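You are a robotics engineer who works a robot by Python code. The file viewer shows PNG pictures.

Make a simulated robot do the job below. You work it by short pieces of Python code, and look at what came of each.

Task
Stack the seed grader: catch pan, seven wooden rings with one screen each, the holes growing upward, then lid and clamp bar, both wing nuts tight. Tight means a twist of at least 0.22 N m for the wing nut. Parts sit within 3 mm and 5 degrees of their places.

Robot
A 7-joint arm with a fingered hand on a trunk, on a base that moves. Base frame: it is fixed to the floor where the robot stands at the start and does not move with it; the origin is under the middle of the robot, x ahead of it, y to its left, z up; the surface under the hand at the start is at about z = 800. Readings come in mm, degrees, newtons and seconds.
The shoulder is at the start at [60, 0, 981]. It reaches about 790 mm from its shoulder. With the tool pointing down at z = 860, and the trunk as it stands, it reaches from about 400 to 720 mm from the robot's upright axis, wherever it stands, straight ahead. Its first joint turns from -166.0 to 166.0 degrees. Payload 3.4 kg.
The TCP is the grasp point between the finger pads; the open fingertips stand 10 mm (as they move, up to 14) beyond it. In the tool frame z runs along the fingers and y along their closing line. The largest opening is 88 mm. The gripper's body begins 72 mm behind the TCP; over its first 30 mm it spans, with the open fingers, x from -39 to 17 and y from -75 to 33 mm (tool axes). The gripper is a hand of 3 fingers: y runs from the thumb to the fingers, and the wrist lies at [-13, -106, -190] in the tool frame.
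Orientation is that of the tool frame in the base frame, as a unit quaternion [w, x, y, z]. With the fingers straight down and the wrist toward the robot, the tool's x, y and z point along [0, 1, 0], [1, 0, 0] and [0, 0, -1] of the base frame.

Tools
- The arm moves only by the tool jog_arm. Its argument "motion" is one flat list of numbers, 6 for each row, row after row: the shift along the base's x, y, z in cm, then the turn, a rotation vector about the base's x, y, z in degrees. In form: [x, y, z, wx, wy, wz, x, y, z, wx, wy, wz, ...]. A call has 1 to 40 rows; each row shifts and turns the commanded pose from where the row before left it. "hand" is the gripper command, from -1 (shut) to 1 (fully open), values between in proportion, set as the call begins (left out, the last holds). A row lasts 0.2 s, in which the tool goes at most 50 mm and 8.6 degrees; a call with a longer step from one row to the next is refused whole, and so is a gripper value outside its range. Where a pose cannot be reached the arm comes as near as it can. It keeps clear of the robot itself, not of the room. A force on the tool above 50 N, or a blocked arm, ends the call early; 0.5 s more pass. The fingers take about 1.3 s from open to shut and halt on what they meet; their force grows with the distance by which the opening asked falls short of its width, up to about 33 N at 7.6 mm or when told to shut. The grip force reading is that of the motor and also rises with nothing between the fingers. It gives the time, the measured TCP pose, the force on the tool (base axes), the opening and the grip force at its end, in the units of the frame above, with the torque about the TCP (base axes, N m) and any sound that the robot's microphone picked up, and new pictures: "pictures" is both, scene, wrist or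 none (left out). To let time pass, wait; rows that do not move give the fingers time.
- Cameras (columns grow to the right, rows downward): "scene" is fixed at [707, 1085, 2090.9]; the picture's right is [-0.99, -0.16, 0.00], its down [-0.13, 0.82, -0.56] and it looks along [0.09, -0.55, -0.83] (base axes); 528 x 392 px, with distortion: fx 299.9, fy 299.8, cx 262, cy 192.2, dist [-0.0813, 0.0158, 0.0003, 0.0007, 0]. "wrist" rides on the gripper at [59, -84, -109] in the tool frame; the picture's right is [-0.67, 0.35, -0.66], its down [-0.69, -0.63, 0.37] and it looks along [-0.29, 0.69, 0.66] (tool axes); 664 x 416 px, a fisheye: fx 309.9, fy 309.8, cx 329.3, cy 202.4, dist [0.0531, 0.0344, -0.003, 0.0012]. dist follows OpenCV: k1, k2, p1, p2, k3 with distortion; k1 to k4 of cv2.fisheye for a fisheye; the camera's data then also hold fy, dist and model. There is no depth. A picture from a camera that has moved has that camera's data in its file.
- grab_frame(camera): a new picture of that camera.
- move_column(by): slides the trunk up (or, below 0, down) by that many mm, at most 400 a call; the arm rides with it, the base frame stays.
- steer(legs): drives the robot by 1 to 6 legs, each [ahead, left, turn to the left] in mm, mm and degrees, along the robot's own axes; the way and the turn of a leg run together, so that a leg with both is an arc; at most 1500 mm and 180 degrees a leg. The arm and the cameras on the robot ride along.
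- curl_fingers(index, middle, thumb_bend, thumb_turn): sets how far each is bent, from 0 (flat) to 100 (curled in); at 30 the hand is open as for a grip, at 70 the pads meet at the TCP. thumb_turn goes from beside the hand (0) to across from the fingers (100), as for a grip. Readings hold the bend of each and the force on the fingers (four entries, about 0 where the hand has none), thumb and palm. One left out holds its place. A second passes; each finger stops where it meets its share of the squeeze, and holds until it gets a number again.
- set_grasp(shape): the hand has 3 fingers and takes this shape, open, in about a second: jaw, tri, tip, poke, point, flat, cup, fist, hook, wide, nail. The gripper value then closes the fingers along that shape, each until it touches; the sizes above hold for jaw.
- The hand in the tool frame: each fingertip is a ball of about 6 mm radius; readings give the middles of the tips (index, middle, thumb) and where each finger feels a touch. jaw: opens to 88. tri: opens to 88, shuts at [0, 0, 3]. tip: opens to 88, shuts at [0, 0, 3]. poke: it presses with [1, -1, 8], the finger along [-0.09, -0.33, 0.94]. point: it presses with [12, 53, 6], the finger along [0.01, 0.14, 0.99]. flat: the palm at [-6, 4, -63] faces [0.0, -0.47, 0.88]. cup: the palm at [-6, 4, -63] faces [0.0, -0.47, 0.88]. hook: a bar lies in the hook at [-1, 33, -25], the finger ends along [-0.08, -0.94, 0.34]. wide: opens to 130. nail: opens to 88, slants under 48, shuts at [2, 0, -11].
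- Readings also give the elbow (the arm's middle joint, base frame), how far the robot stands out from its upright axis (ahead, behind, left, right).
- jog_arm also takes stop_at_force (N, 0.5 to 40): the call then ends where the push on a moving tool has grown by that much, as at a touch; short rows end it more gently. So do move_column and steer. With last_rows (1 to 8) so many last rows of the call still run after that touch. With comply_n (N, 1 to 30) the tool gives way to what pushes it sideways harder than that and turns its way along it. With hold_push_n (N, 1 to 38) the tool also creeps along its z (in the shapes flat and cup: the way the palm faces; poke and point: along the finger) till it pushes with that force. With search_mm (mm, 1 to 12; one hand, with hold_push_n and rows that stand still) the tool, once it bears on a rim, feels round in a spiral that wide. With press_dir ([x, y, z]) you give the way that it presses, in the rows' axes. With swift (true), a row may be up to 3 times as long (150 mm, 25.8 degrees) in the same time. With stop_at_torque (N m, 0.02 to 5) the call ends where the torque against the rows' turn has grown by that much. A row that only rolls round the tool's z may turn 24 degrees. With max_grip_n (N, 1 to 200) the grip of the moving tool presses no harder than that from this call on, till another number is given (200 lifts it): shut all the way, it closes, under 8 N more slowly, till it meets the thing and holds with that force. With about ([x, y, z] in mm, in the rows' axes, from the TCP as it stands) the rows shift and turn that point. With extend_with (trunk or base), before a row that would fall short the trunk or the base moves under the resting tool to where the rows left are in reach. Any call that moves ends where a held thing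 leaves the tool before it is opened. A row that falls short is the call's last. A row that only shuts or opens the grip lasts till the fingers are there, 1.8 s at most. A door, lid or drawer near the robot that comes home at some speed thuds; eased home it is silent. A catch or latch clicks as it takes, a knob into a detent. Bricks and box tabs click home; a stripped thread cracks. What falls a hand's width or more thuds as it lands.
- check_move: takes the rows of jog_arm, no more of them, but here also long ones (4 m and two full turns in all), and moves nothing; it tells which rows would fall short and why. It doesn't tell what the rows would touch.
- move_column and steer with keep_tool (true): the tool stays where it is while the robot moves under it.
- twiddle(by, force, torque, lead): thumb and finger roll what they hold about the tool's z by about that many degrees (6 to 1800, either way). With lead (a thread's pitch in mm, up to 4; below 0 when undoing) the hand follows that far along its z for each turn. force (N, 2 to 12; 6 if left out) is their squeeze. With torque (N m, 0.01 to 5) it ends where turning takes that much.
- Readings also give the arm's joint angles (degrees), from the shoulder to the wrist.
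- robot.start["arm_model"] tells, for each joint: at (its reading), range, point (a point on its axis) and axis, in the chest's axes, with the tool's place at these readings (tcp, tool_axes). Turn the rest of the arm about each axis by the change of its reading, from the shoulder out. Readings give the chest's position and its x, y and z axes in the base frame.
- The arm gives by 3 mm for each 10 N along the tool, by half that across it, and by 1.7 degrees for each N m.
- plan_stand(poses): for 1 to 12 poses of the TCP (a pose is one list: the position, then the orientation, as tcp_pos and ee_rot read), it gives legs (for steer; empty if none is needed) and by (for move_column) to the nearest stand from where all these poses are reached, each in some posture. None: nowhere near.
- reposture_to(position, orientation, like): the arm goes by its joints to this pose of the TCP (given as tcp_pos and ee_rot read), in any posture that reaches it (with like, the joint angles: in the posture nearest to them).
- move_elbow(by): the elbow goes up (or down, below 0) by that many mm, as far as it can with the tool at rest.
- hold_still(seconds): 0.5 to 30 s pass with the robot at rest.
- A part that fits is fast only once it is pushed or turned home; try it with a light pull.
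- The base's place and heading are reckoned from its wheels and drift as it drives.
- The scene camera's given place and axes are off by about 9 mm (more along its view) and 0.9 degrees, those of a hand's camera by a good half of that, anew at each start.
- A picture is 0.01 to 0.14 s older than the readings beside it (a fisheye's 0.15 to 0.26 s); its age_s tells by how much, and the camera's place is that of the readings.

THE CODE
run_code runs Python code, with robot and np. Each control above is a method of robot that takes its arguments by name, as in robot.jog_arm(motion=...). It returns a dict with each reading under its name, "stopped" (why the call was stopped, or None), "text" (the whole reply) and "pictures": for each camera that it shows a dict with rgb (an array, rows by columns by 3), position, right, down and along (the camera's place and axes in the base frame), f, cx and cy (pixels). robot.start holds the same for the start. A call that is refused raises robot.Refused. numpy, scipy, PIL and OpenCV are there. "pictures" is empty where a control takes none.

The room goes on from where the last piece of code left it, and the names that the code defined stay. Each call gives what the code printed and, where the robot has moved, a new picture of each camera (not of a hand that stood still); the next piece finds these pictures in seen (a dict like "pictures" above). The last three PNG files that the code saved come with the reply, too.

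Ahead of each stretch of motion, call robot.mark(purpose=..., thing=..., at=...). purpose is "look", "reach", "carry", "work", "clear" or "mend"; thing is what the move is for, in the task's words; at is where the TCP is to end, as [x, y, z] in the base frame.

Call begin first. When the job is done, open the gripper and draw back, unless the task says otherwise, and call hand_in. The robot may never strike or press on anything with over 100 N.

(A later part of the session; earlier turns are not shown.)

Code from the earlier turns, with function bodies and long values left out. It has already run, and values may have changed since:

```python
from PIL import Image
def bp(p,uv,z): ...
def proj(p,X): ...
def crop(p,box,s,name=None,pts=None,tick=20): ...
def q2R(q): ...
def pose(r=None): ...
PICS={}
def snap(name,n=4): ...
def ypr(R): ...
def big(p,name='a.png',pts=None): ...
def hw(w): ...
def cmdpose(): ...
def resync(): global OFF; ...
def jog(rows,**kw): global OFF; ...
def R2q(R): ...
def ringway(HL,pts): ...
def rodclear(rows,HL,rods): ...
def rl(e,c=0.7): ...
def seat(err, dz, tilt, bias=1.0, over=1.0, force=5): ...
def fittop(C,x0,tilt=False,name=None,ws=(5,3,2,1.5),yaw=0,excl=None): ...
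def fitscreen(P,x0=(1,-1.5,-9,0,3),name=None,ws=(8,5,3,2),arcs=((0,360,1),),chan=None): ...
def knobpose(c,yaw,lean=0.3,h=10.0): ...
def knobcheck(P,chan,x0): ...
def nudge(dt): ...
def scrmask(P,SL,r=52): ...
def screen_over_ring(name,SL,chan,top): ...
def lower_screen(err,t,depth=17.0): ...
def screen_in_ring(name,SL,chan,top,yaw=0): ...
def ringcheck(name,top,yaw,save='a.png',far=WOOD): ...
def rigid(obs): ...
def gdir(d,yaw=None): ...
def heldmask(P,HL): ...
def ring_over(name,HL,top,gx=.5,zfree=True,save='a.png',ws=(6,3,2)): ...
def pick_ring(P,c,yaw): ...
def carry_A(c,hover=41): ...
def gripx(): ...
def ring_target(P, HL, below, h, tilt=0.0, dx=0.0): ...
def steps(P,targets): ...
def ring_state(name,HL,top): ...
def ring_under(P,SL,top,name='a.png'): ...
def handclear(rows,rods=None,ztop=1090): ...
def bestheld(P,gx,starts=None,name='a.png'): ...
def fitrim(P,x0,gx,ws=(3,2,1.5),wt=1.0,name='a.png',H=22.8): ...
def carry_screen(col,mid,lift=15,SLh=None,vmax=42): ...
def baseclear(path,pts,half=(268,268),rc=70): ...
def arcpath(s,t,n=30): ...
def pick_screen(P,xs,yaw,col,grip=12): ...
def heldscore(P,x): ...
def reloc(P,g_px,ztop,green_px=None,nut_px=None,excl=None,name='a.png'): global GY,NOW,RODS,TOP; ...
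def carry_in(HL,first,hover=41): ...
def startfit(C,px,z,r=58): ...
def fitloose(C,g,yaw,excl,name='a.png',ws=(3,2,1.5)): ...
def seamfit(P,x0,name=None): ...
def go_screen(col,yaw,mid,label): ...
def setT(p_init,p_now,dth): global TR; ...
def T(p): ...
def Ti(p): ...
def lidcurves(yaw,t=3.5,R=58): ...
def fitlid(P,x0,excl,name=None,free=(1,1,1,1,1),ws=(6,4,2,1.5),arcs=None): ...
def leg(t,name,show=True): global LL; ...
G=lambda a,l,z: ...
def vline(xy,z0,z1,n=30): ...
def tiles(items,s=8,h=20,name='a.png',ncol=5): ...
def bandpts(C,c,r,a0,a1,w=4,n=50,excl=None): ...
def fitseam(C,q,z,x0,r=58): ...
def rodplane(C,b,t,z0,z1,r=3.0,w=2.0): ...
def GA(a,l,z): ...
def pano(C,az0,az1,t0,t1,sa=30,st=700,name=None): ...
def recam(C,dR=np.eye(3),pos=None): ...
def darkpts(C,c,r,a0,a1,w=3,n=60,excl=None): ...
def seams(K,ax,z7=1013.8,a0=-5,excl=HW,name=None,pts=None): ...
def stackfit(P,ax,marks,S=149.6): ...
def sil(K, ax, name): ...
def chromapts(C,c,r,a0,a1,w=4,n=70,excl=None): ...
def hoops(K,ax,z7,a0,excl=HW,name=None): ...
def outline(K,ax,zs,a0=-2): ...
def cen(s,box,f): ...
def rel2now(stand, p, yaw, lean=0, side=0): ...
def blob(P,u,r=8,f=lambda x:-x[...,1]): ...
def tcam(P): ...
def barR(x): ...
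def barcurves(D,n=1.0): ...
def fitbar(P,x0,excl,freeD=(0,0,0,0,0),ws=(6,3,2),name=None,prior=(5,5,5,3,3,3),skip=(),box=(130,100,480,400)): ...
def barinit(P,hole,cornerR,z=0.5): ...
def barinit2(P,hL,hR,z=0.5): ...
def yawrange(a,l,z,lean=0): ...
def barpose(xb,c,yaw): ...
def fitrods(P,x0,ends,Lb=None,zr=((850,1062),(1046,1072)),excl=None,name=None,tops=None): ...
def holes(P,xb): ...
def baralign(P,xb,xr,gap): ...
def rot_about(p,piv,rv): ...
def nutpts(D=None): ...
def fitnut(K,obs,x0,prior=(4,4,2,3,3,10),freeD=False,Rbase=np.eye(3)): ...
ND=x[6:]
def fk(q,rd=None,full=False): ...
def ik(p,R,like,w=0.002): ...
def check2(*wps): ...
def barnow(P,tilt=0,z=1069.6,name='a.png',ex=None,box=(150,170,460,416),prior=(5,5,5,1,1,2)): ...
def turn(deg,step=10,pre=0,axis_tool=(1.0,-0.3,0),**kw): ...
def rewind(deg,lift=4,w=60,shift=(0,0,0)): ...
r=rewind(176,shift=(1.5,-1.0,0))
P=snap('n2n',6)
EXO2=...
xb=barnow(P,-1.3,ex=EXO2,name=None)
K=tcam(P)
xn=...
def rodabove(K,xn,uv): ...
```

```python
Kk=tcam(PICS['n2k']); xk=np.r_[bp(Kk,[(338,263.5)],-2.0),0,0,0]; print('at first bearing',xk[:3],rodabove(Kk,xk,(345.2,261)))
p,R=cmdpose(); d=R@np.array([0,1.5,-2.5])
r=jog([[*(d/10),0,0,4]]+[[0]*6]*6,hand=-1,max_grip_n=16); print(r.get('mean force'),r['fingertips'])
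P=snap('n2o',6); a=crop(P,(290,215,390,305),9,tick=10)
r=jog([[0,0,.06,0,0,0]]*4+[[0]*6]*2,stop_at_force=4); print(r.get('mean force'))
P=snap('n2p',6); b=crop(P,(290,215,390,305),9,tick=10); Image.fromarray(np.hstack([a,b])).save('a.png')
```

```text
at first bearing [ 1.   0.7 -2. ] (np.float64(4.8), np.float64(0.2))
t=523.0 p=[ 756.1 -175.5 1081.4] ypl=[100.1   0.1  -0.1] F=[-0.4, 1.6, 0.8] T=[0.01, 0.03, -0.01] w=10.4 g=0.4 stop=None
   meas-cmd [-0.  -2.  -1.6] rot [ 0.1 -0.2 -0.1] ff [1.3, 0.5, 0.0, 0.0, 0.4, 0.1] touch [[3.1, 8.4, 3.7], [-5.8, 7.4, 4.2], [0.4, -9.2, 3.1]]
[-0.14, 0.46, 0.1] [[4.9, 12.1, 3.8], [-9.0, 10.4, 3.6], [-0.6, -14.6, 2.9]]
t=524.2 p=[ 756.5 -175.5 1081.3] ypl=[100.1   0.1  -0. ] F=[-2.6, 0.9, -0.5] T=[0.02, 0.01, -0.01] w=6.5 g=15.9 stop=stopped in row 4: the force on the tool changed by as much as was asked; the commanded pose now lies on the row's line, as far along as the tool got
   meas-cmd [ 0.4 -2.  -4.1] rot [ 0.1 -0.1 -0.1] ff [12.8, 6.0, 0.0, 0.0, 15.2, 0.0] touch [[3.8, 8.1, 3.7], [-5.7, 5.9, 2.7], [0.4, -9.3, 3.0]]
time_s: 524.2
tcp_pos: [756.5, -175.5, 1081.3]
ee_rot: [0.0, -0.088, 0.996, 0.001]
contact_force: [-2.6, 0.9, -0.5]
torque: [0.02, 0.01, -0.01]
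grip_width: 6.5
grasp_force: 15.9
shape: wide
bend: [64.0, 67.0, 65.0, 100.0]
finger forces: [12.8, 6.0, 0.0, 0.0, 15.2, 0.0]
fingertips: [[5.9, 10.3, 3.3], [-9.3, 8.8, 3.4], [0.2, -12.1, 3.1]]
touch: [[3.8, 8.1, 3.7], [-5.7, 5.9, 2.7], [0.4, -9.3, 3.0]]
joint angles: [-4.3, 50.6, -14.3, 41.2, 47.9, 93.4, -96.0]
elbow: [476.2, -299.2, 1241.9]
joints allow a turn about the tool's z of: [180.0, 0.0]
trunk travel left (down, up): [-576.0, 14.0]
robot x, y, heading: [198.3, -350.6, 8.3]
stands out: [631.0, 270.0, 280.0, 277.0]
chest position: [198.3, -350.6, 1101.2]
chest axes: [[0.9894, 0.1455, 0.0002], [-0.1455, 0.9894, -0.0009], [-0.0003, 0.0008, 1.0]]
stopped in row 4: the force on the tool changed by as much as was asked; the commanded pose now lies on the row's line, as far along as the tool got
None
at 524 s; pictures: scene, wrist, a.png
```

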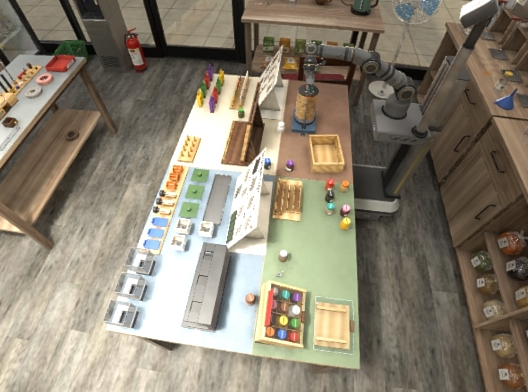

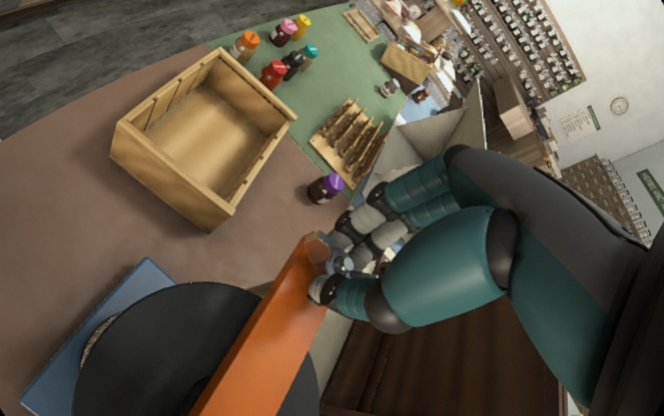

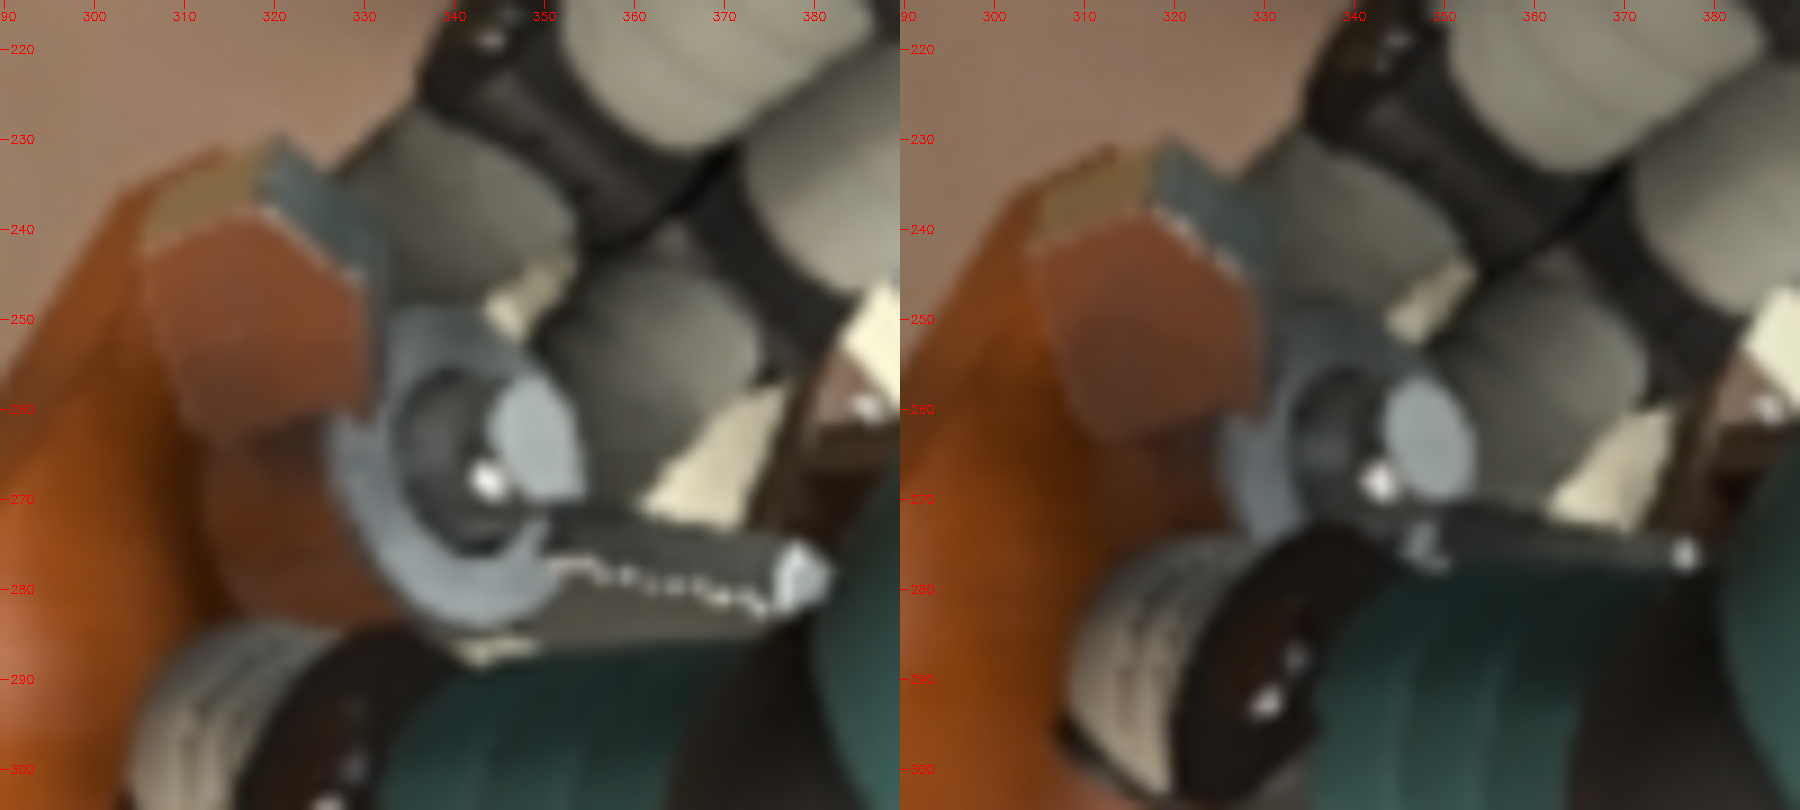

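```python
r=turn(-180,step=12,hold_push_n=3,stop_at_torque=0.14,axis_tool=(0.3,-0.3,0))
P=snap('n2q',6); big(P)
crop(P,(270,212,390,312),12,'b.png',tick=10)
```

```text
t=527.9 p=[ 757.6 -174.8 1078.8] ypl=[-79.8   0.3   0.4] F=[0.9, 1.8, 3.6] T=[0.02, -0.02, 0.06] w=6.2 g=15.5 stop=None
  mean [-1.64, 2.22, 2.55] ff [12.8, 6.3, 0.0, 0.1, 16.7, 0.0] tips [[4.6, 9.9, 4.9], [-10.0, 8.0, 3.1], [0.4, -13.7, 3.6]] q [-40.6, 62.8, -64.5, 37.4, 16.6, 98.8, 89.8]
    {}
at 528 s; pictures: scene, wrist, a.png, b.png
```

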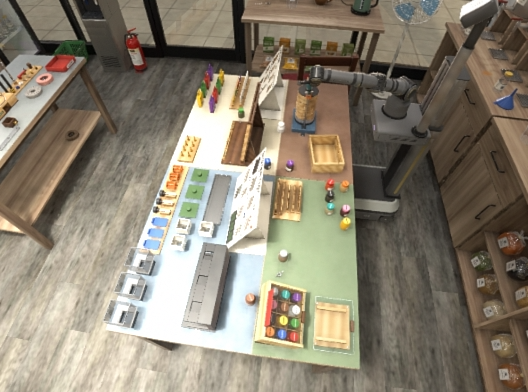

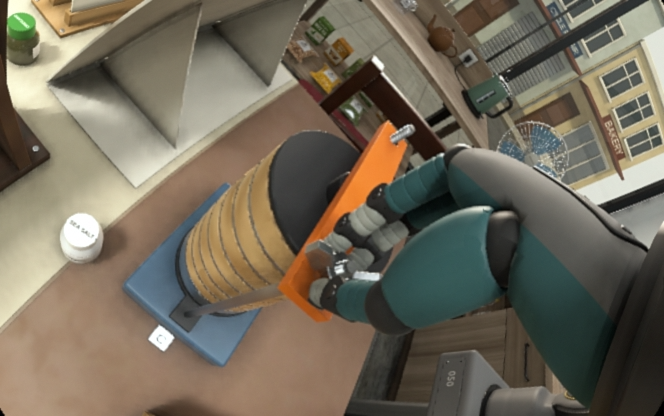

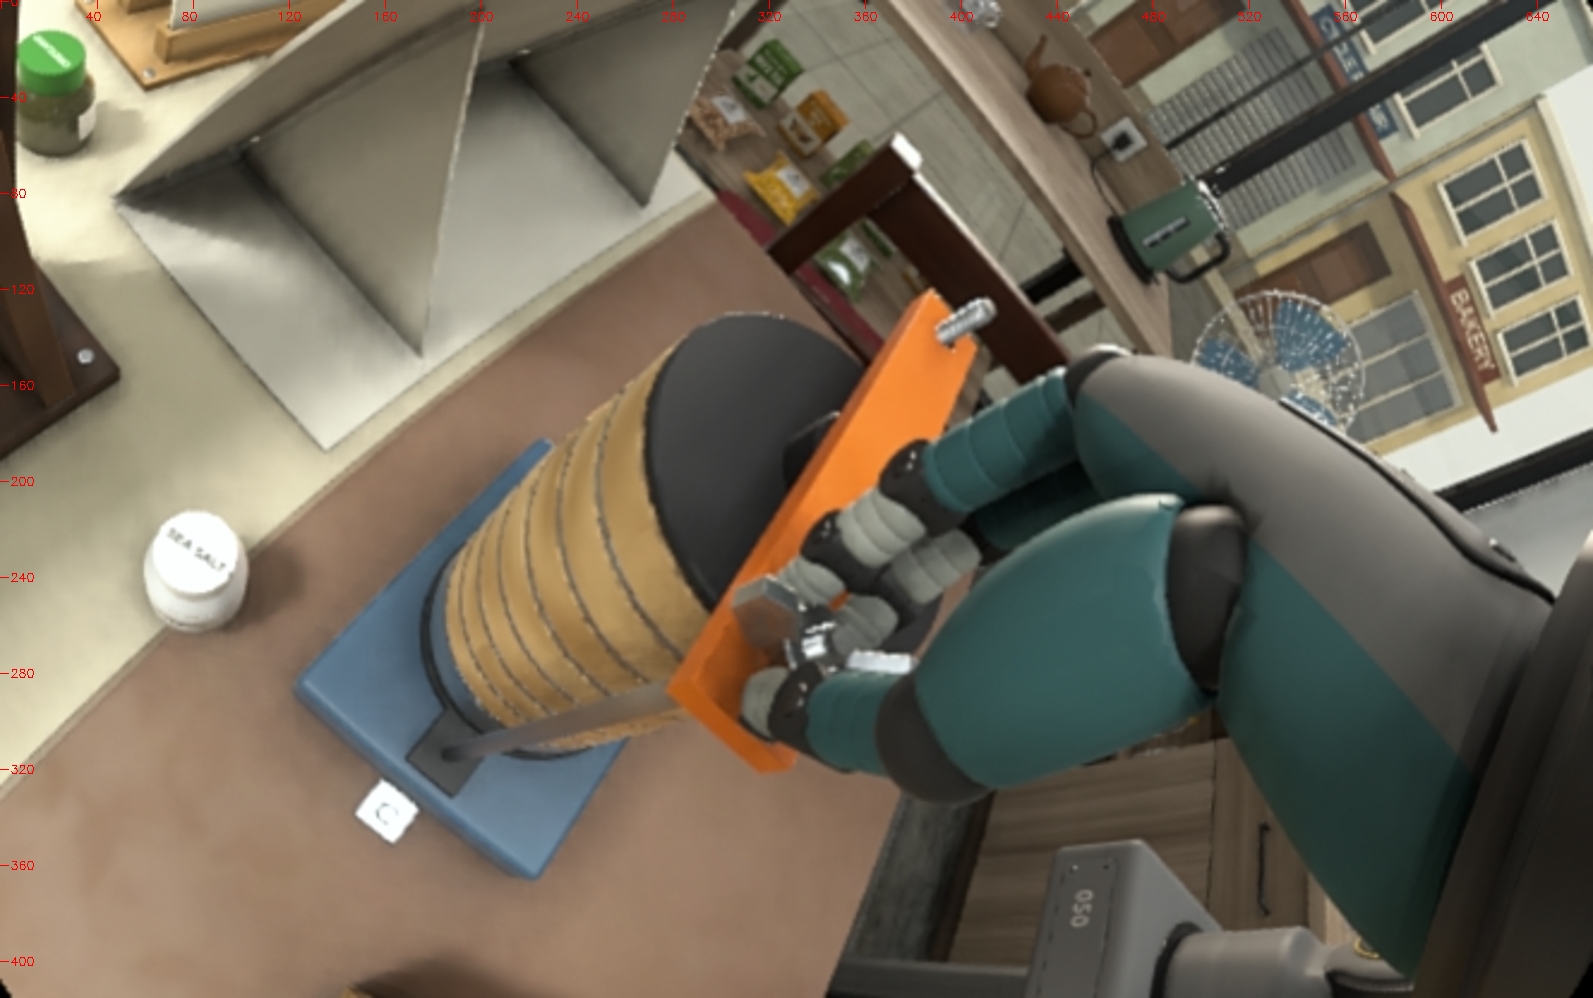

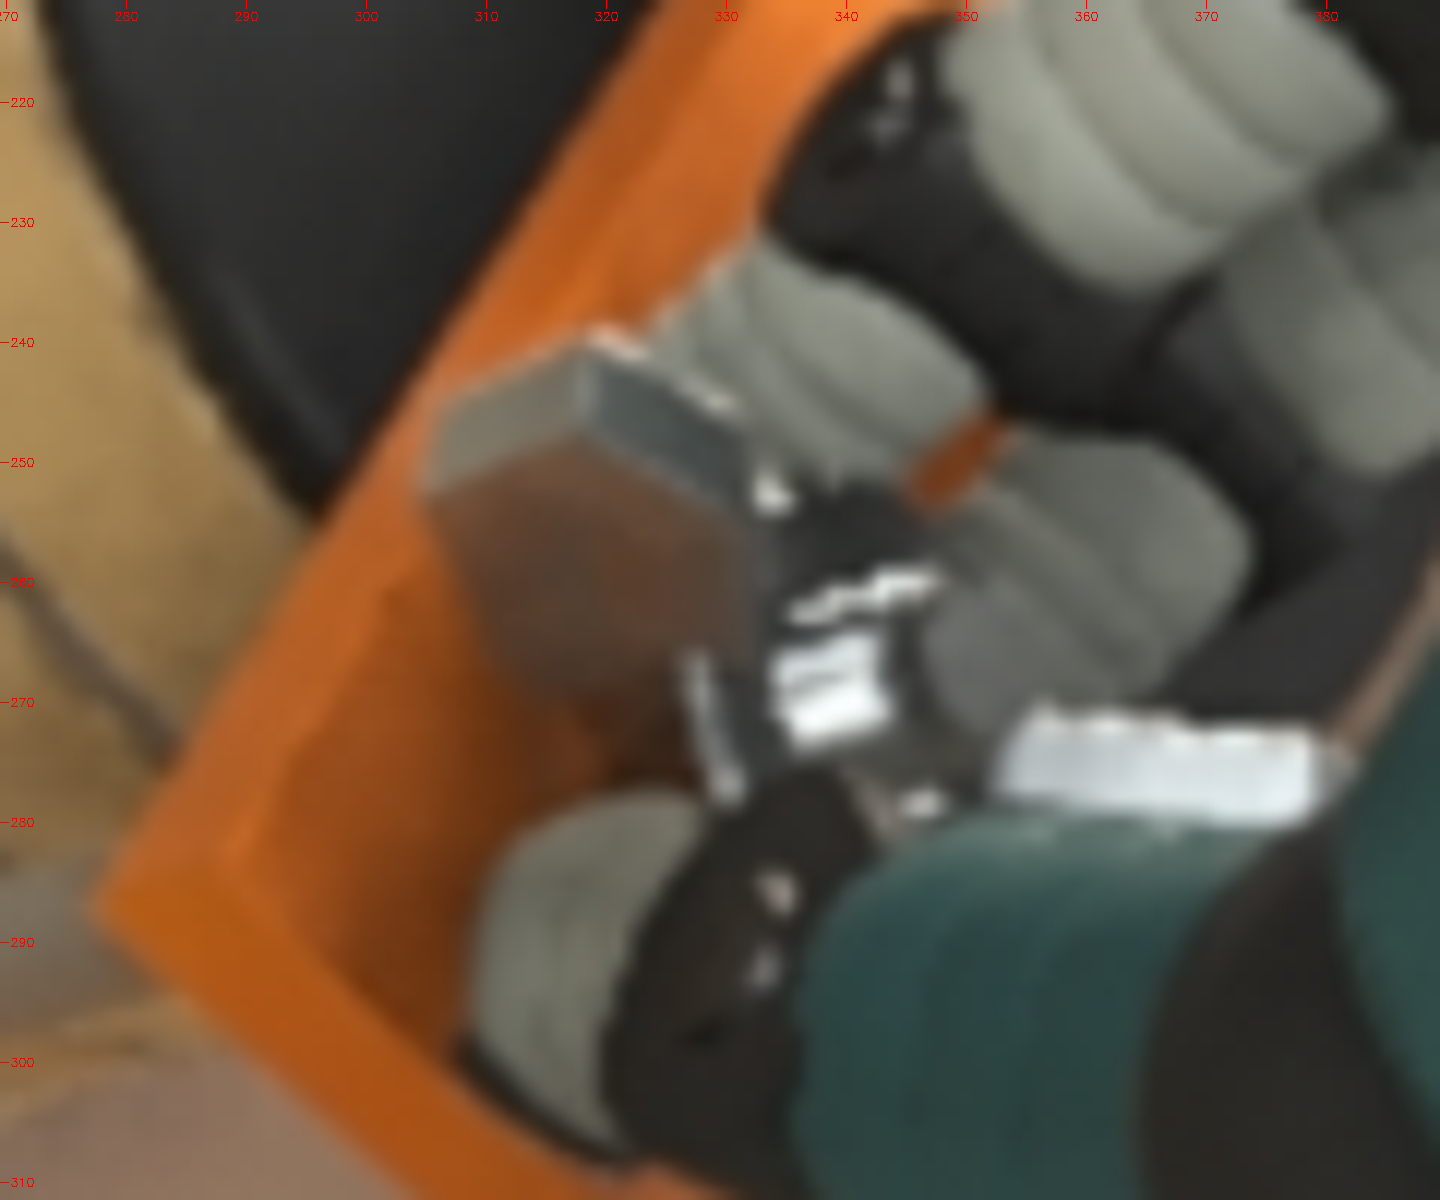

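```python
import inspect
big(PICS['n2q'],'a.png')
crop(PICS['n2q'],(290,200,430,330),8,'b.png',tick=10)
crop(PICS['n2p'],(290,200,430,330),8,'c.png',tick=10)
for k in ['n2m','n2n','n2o','n2p','n2q']:
    rd=PICS[k]['rd']; print(k,rd['time_s'],rd['tcp_pos'],ypr(q2R(rd['ee_rot'])),rd['grip_width'],rd['contact_force'])
print(ND)
```

```text
n2m 516.5 [754.8, -174.0, 1080.5] [-79.8   0.    0.1] 10.4 [-2.3, 2.5, 2.2]
n2n 520.9 [757.1, -177.6, 1078.3] [96.3 -0.  -0.1] 61.8 [-0.4, 0.8, -0.5]
n2o 523.0 [756.1, -175.5, 1081.4] [100.1   0.1  -0.1] 10.4 [-0.4, 1.6, 0.8]
n2p 524.2 [756.5, -175.5, 1081.3] [100.1   0.1  -0. ] 6.5 [-2.6, 0.9, -0.5]
n2q 527.9 [757.6, -174.8, 1078.8] [-79.8   0.3   0.4] 6.2 [0.9, 1.8, 3.6]
[14.9 21.8  1.8  8.7  0.3]
at 528 s; pictures: a.png, b.png, c.png
```

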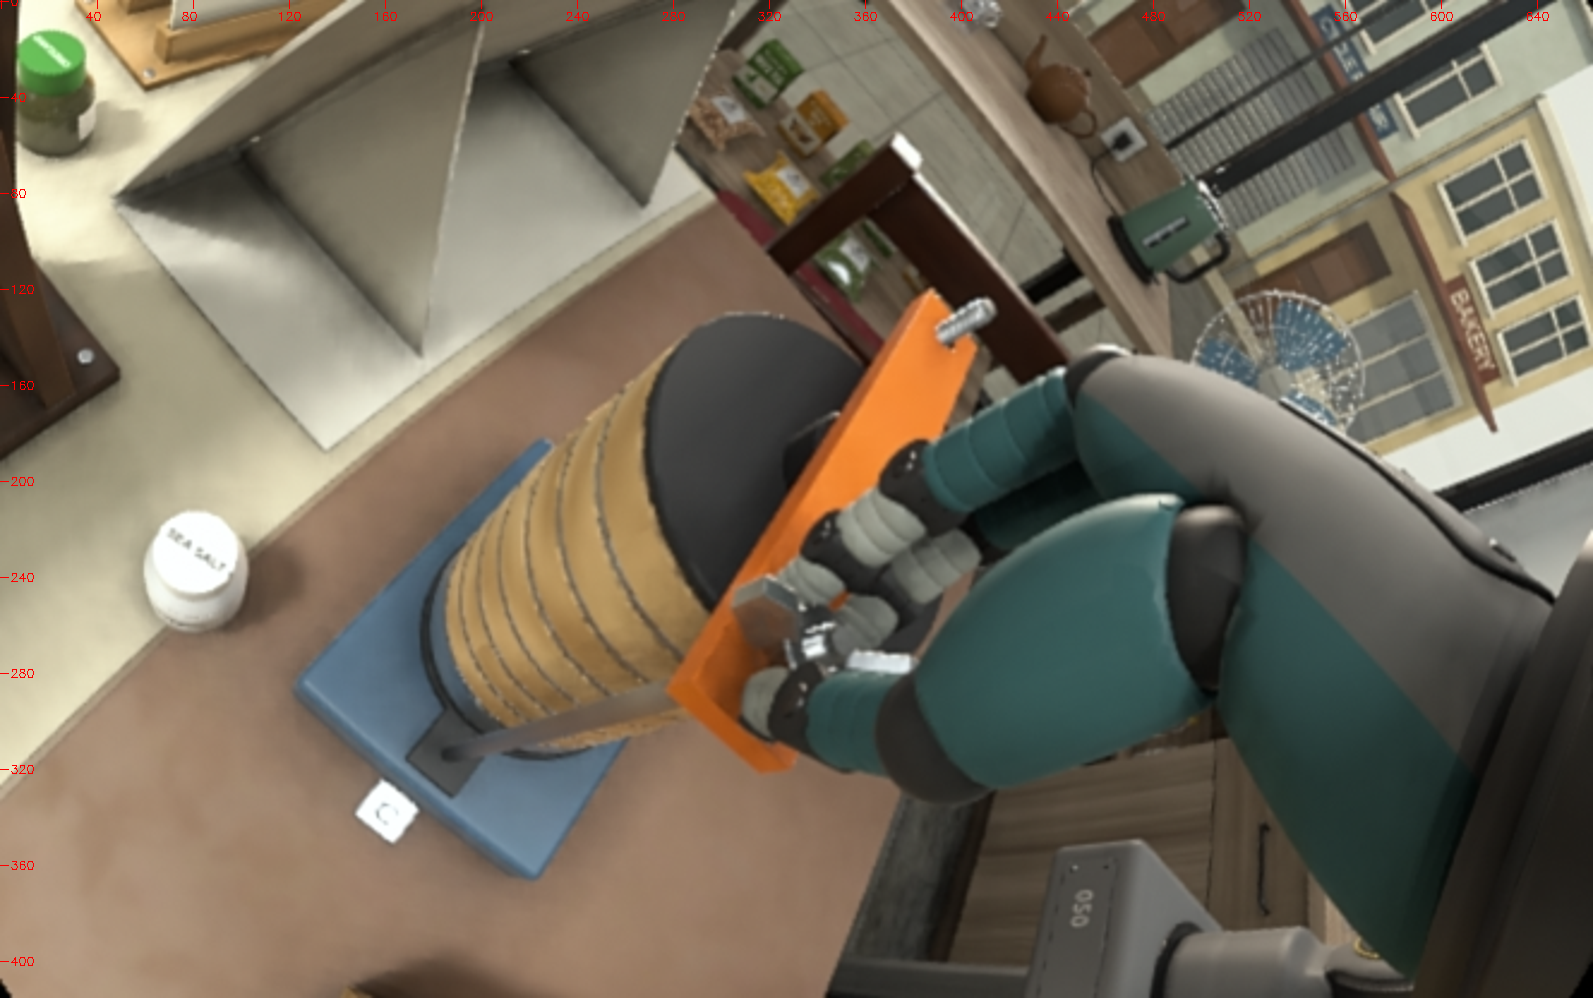

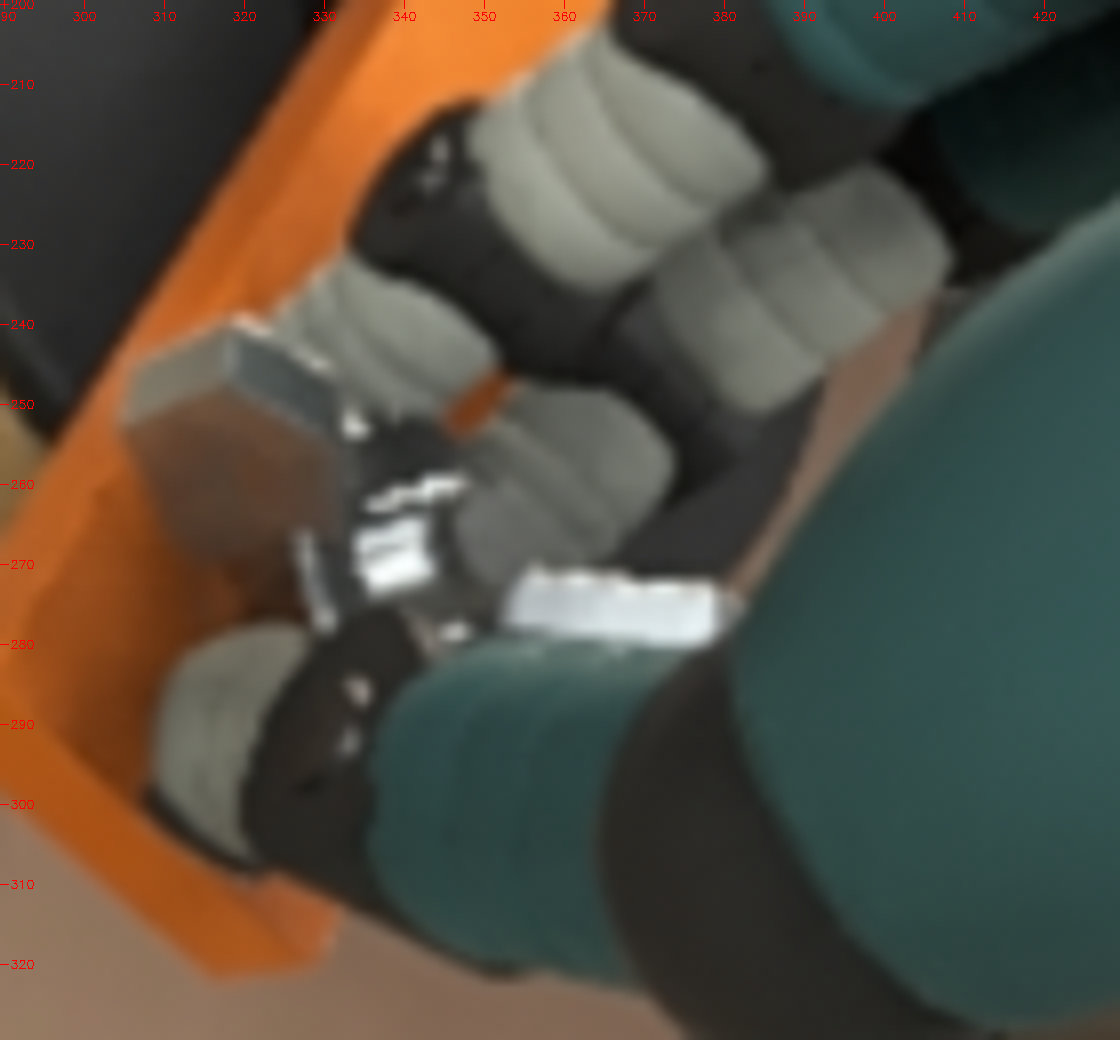

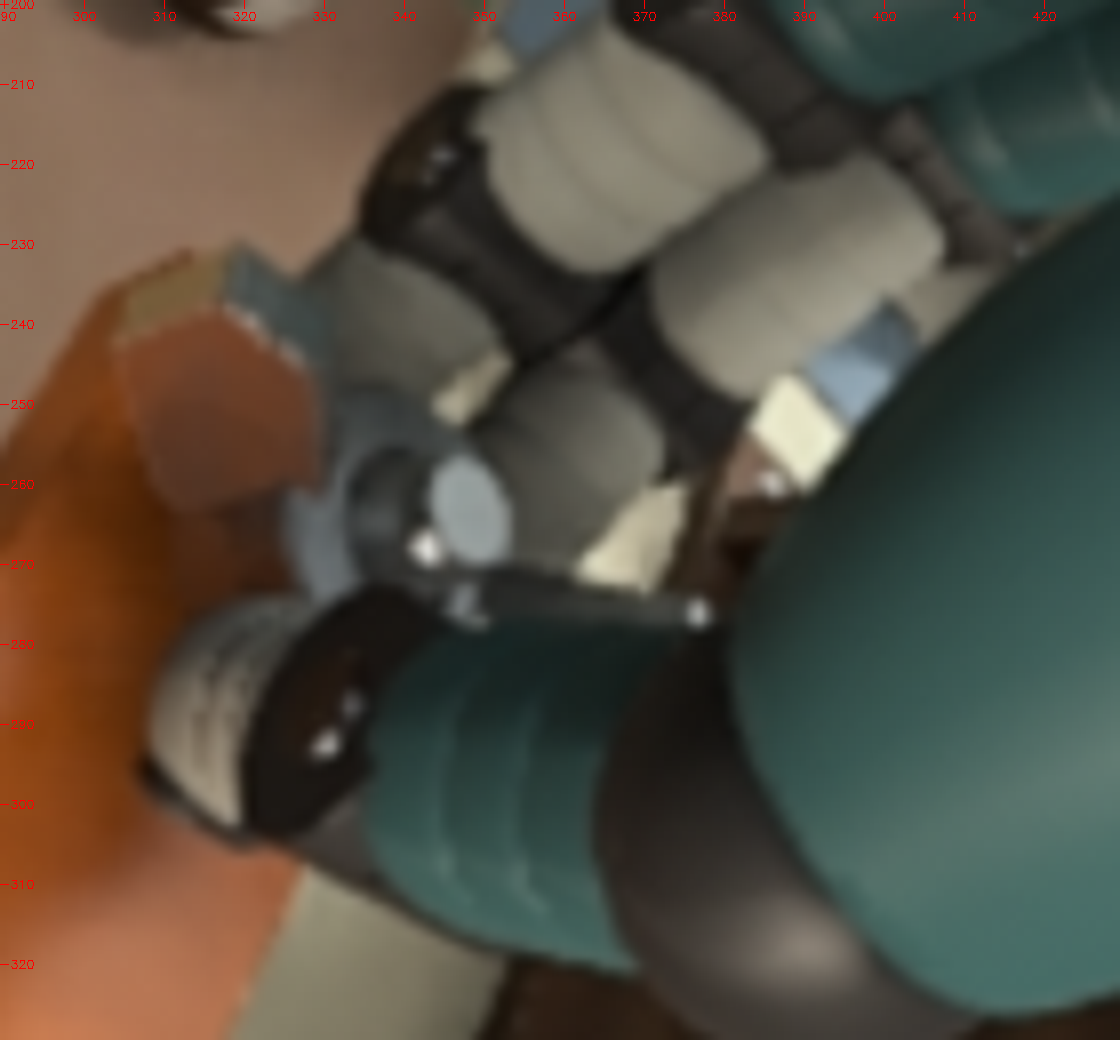

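```python
robot.mark(purpose="work",thing="wing nut",at=[756.3,-175.5,1080.6])
r=rewind(179,shift=(-2.0,1.8,3.6))
K=snap('n2r'); crop(K,(290,200,430,330),8,'b.png',tick=10); big(K,'a.png'); print(r['joint angles'],r["joints allow a turn about the tool's z of"])
```

```text
t=532.3 p=[ 755.7 -173.8 1080.9] ypl=[99.4 -0.1 -0.2] F=[-0.2, -0.1, 0.2] T=[0.01, -0.01, 0.01] w=59.5 g=0.0 stop=None
   meas-cmd [ 0.1 -0.8 -1.5] rot [-0.3 -0.7  0.2] ff [0.0, 0.0, 0.0, 0.1, 0.0, 0.1] touch None
[-2.1, 49.1, -8.1, 43.3, 42.9, 90.9, -94.9] [180.0, -10.0]
at 532 s; pictures: scene, wrist, b.png, a.png
```

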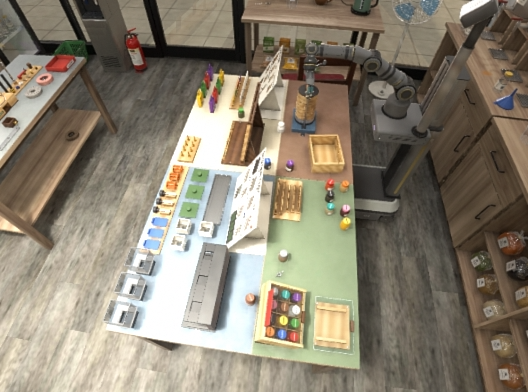

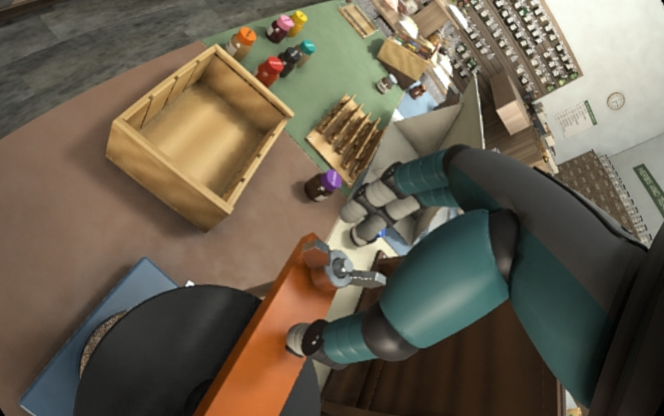

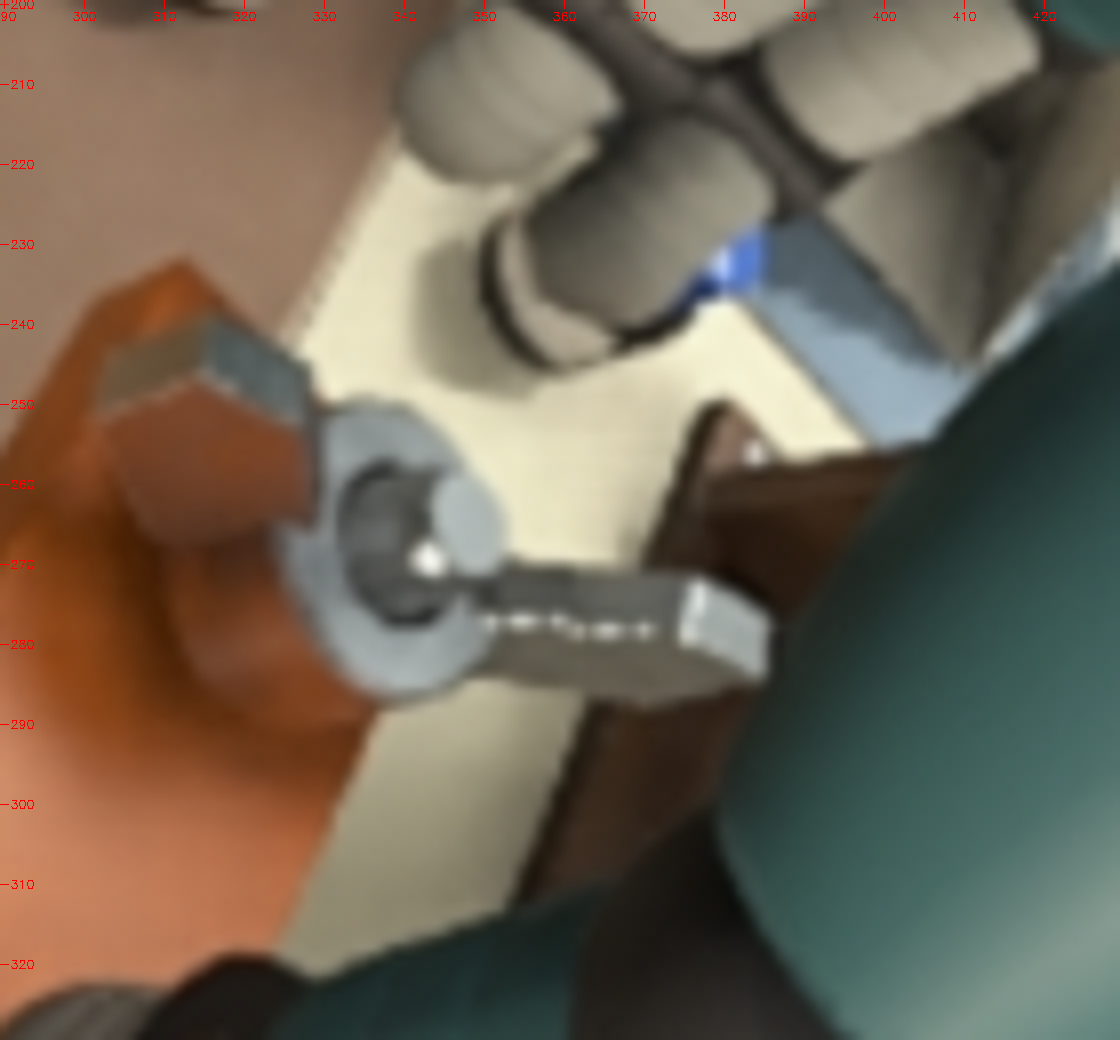

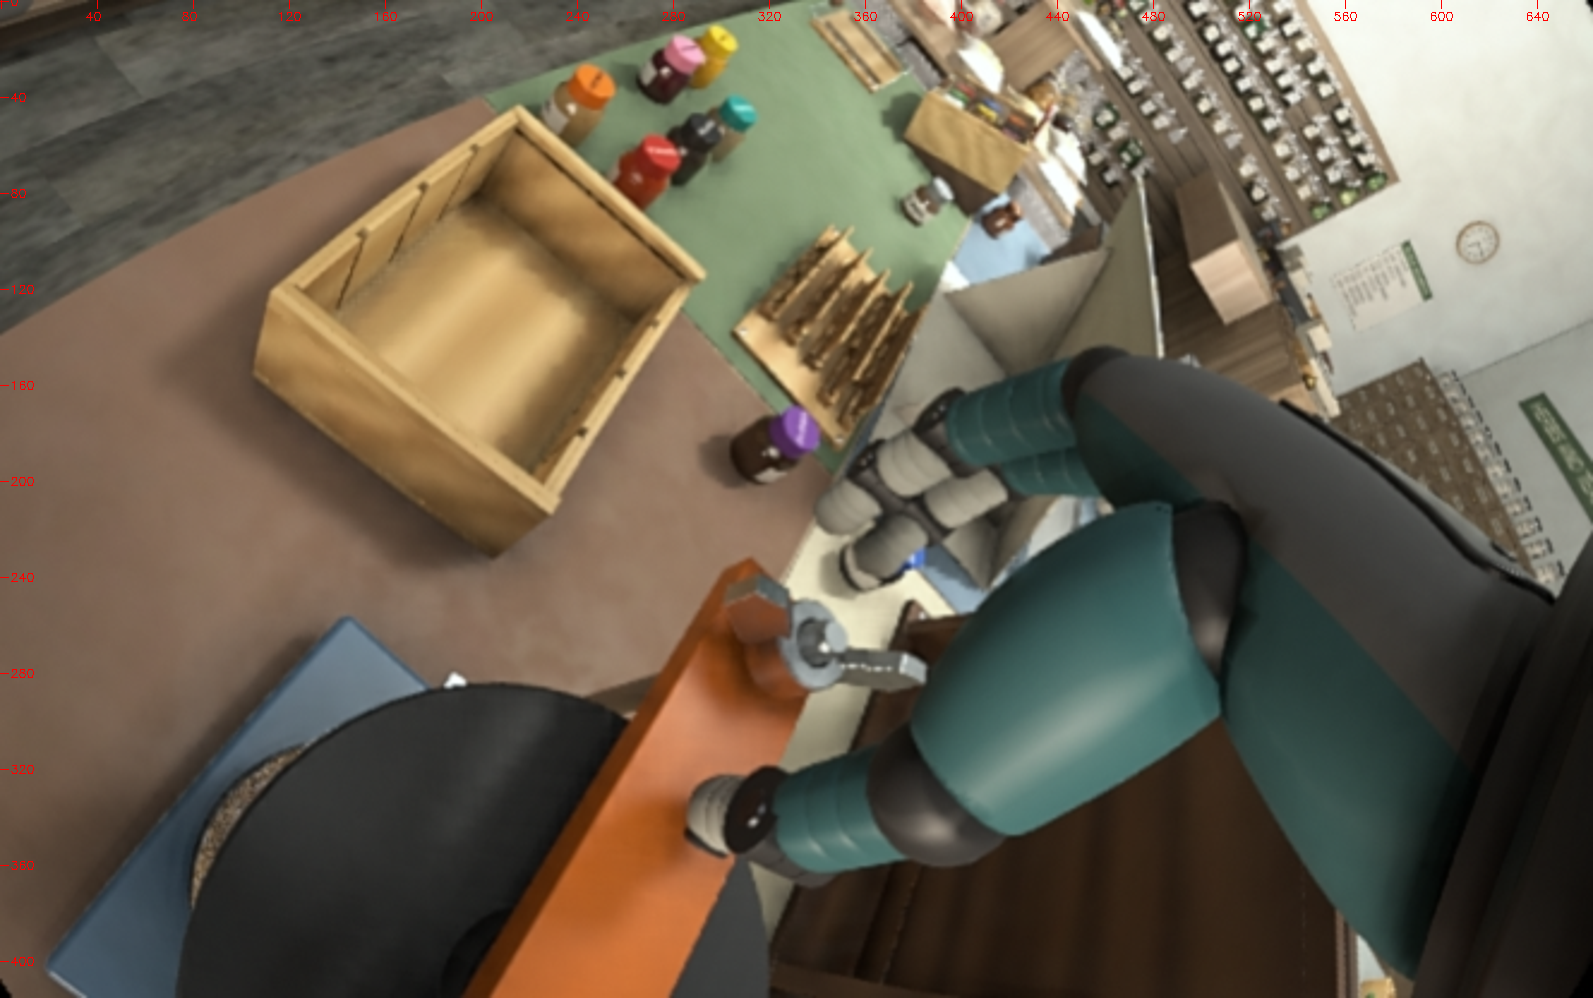

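```python
tiles([('n2n',(338,262)),('n2r',(338,265))],s=14,h=32,ncol=2,name='a.png')
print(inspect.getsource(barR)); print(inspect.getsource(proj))
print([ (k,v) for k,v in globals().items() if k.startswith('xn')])
```

```text
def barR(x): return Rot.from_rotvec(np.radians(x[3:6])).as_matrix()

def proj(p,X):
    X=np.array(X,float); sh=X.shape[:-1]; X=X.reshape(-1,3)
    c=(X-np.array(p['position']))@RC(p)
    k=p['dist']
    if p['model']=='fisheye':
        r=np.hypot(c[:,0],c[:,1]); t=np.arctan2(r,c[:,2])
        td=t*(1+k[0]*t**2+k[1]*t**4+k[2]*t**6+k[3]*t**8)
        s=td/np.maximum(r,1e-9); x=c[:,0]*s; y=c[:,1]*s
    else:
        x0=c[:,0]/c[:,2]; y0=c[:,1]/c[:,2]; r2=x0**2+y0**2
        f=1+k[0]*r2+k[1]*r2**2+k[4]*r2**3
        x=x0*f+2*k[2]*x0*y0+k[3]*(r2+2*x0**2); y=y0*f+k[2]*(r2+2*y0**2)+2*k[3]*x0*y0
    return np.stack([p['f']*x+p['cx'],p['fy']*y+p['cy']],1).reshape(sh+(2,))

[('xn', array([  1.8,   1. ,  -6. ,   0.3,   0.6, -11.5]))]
at 532 s; pictures: a.png
```

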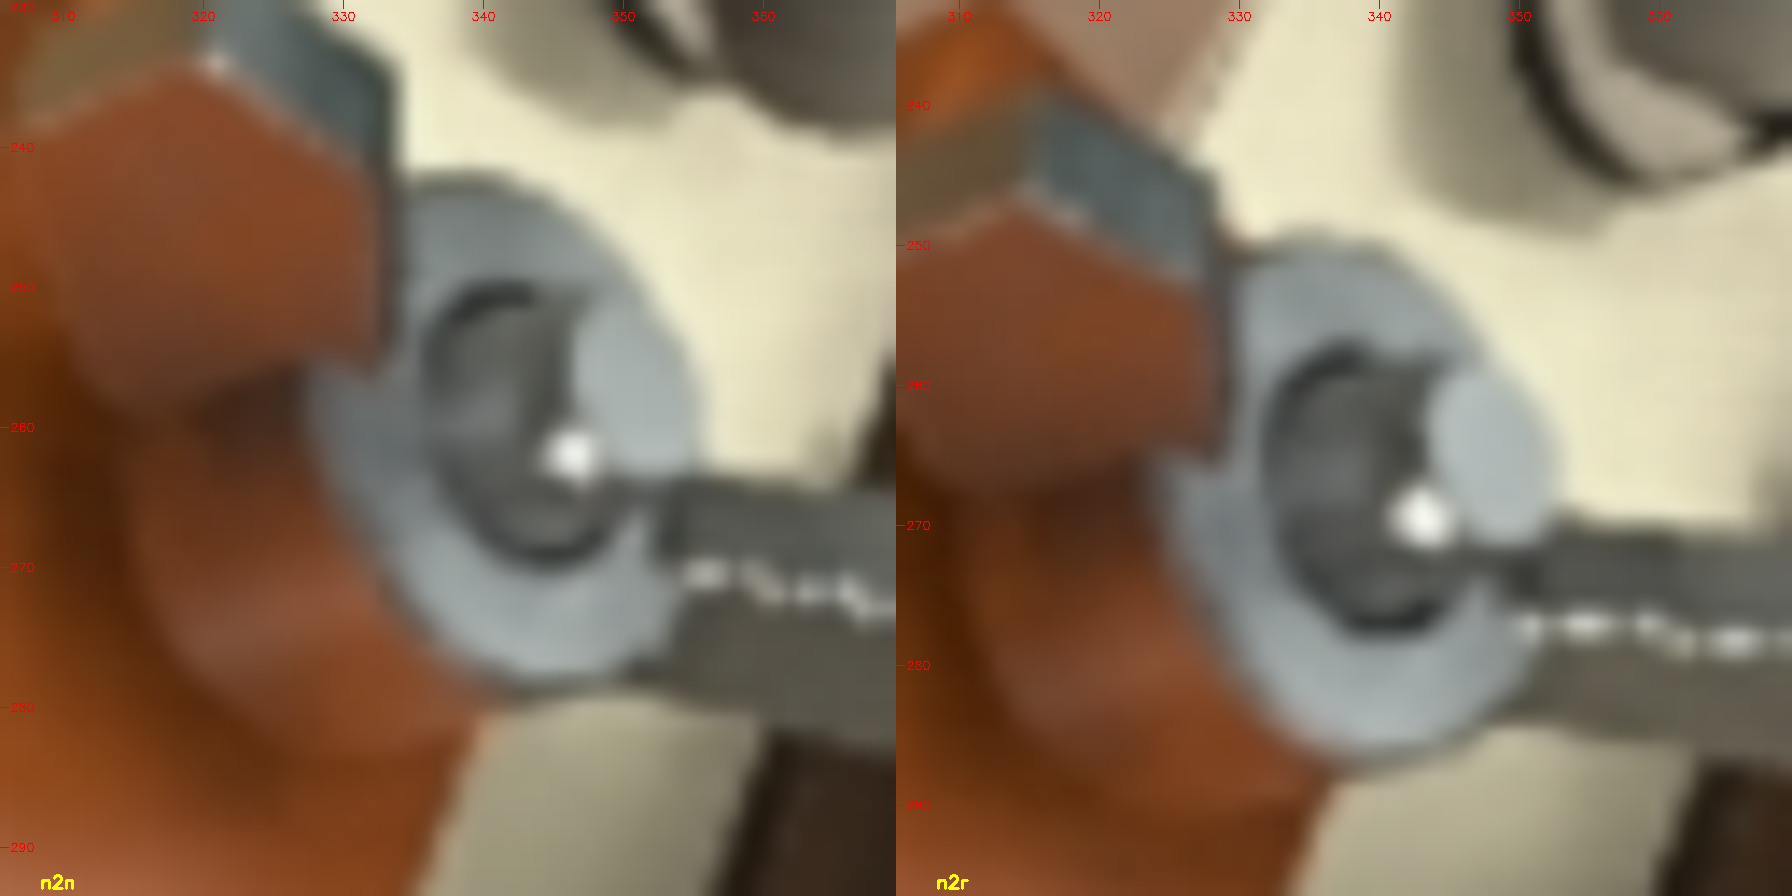

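```python
KT=tcam(K) if len(inspect.signature(tcam).parameters)>0 else None
obs={'c':(338.0,268.0),'Lof':(314.6,238.8),'Lon':(314.3,246.5),'Lif':(328.0,246.0),'Lin':(327.3,253.5),'Lln':(301.8,251.3),'Ron':(375.0,279.5),'Rof':(376.0,272.3)}
x=fitnut(KT,{k:v for k,v in obs.items() if k in('c','Lof','Lon','Lln')},[0,0,-2,0,0,-15])
M=nutpts(); pts=[proj(KT,barR(x)@M[k]+x[:3]) for k in M]; print({k:p.round(1).tolist() for k,p in zip(M,pts)})
crop(K,(290,220,400,300),10,'b.png',pts=pts,tick=10); print(rodabove(KT,x,(348.2,264.8)))
```

```text
nut [-1.01, 0.1, -0.42, 0.85, 0.38, -15.54] rms 0.32
{'c': [338.0, 268.0], 'Lof': [315.4, 238.8], 'Lon': [313.8, 246.3], 'Lif': [327.6, 246.0], 'Lin': [326.2, 253.4], 'Lln': [301.3, 251.5], 'Llf': [303.0, 244.3], 'Rof': [382.6, 277.6], 'Ron': [382.0, 284.4], 'Rif': [373.5, 272.5], 'Rin': [372.9, 279.4], 'Rln': [369.0, 287.6], 'Rlf': [369.6, 281.1]}
(np.float64(6.7), np.float64(0.1))
at 532 s; pictures: b.png
```

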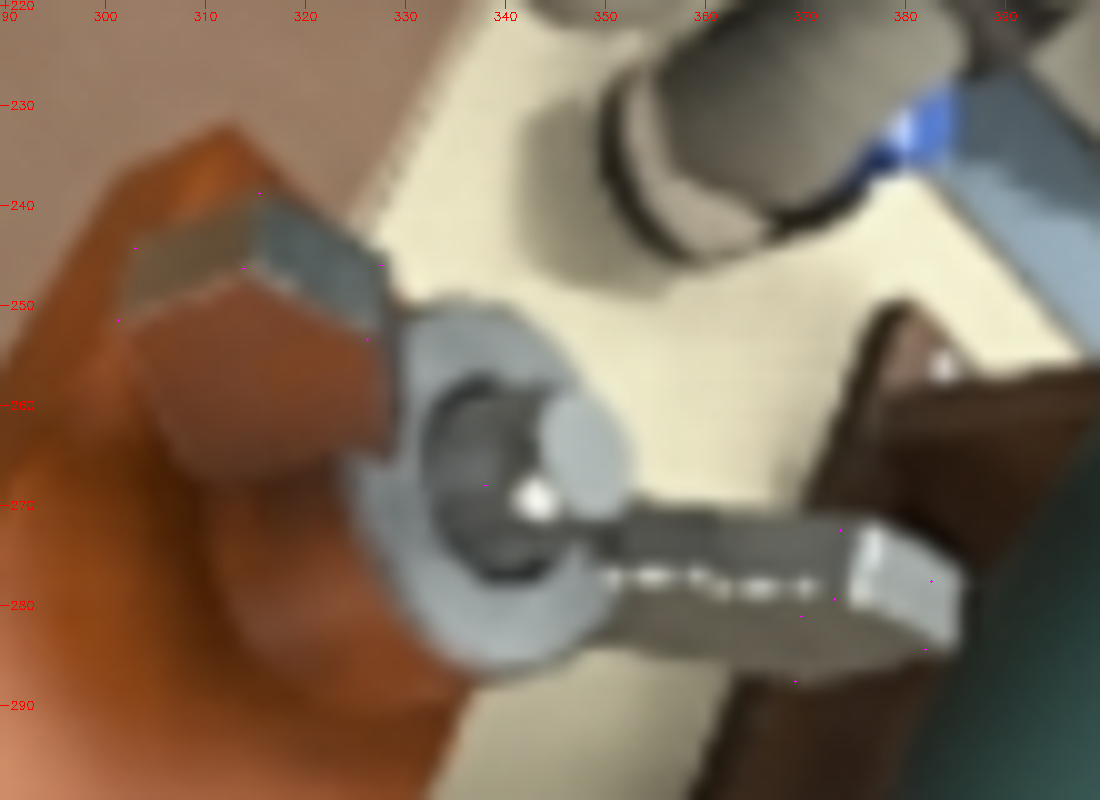

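```python
obs={'c':(338.0,268.0),'Lof':(315.4,238.8),'Lon':(313.8,246.5),'Lif':(327.8,246.0),'Lin':(326.5,253.5),'Lln':(301.5,251.3),'Ron':(385.0,284.3),'Rof':(385.6,277.3),'Rif':(376.3,272.3),'Rin':(375.3,279.7)}
x=fitnut(KT,obs,[0,0,-2,0,0,-15]); print(rodabove(KT,x,(348.2,264.8)))
p,R=pose(); print('hub top in base',p+R@x[:3])
```

```text
nut [1.46, -3.12, -4.89, 0.26, 0.86, -16.71] rms 0.48
(np.float64(6.0), np.float64(0.3))
hub top in base [ 754.8 -177.1 1085.8]
at 532 s; pictures: none, as the robot has not moved
```

```python
r=jog([[0.04,-0.13,0,0,0,0.6]]+[[0]*6]*8,hand=-1,max_grip_n=16)
print(r['fingertips'],r["joints allow a turn about the tool's z of"])
resync()
r=turn(-180,step=12,hold_push_n=2,stop_at_torque=0.14,axis_tool=(0.3,-0.3,0))
K=snap('n2s'); crop(K,(290,200,430,330),6,'b.png',tick=10)
```

```text
t=534.8 p=[ 755.9 -174.3 1080.4] ypl=[99.9 -0.1 -0.1] F=[-0.6, 2.7, 0.6] T=[-0.01, 0.0, -0.01] w=9.7 g=15.8 stop=None
   meas-cmd [-0.1  0.  -2. ] rot [-0.3 -0.6  0.1] ff [7.9, 4.3, 0.1, 0.0, 9.4, 0.0] touch [[4.1, 8.0, 3.8], [-6.7, 6.1, 3.6], [1.1, -8.7, 2.1]]
[[4.4, 10.7, 4.3], [-8.7, 8.5, 3.6], [-0.3, -12.8, 1.6]] [180.0, 0.0]
t=538.8 p=[ 757.4 -176.  1078.4] ypl=[-80.6   0.    0.3] F=[3.3, 1.6, 3.4] T=[0.03, -0.02, 0.03] w=7.2 g=15.7 stop=None
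  mean [3.64, 2.58, 4.09] ff [10.0, 5.4, 0.0, 0.1, 15.4, 0.1] tips [[6.1, 8.2, 3.0], [-9.9, 7.6, 2.7], [-1.1, -14.1, 1.8]] q [-39.1, 61.2, -58.0, 36.8, 11.1, 99.0, 92.4]
    {}
at 539 s; pictures: scene, wrist, b.png
```

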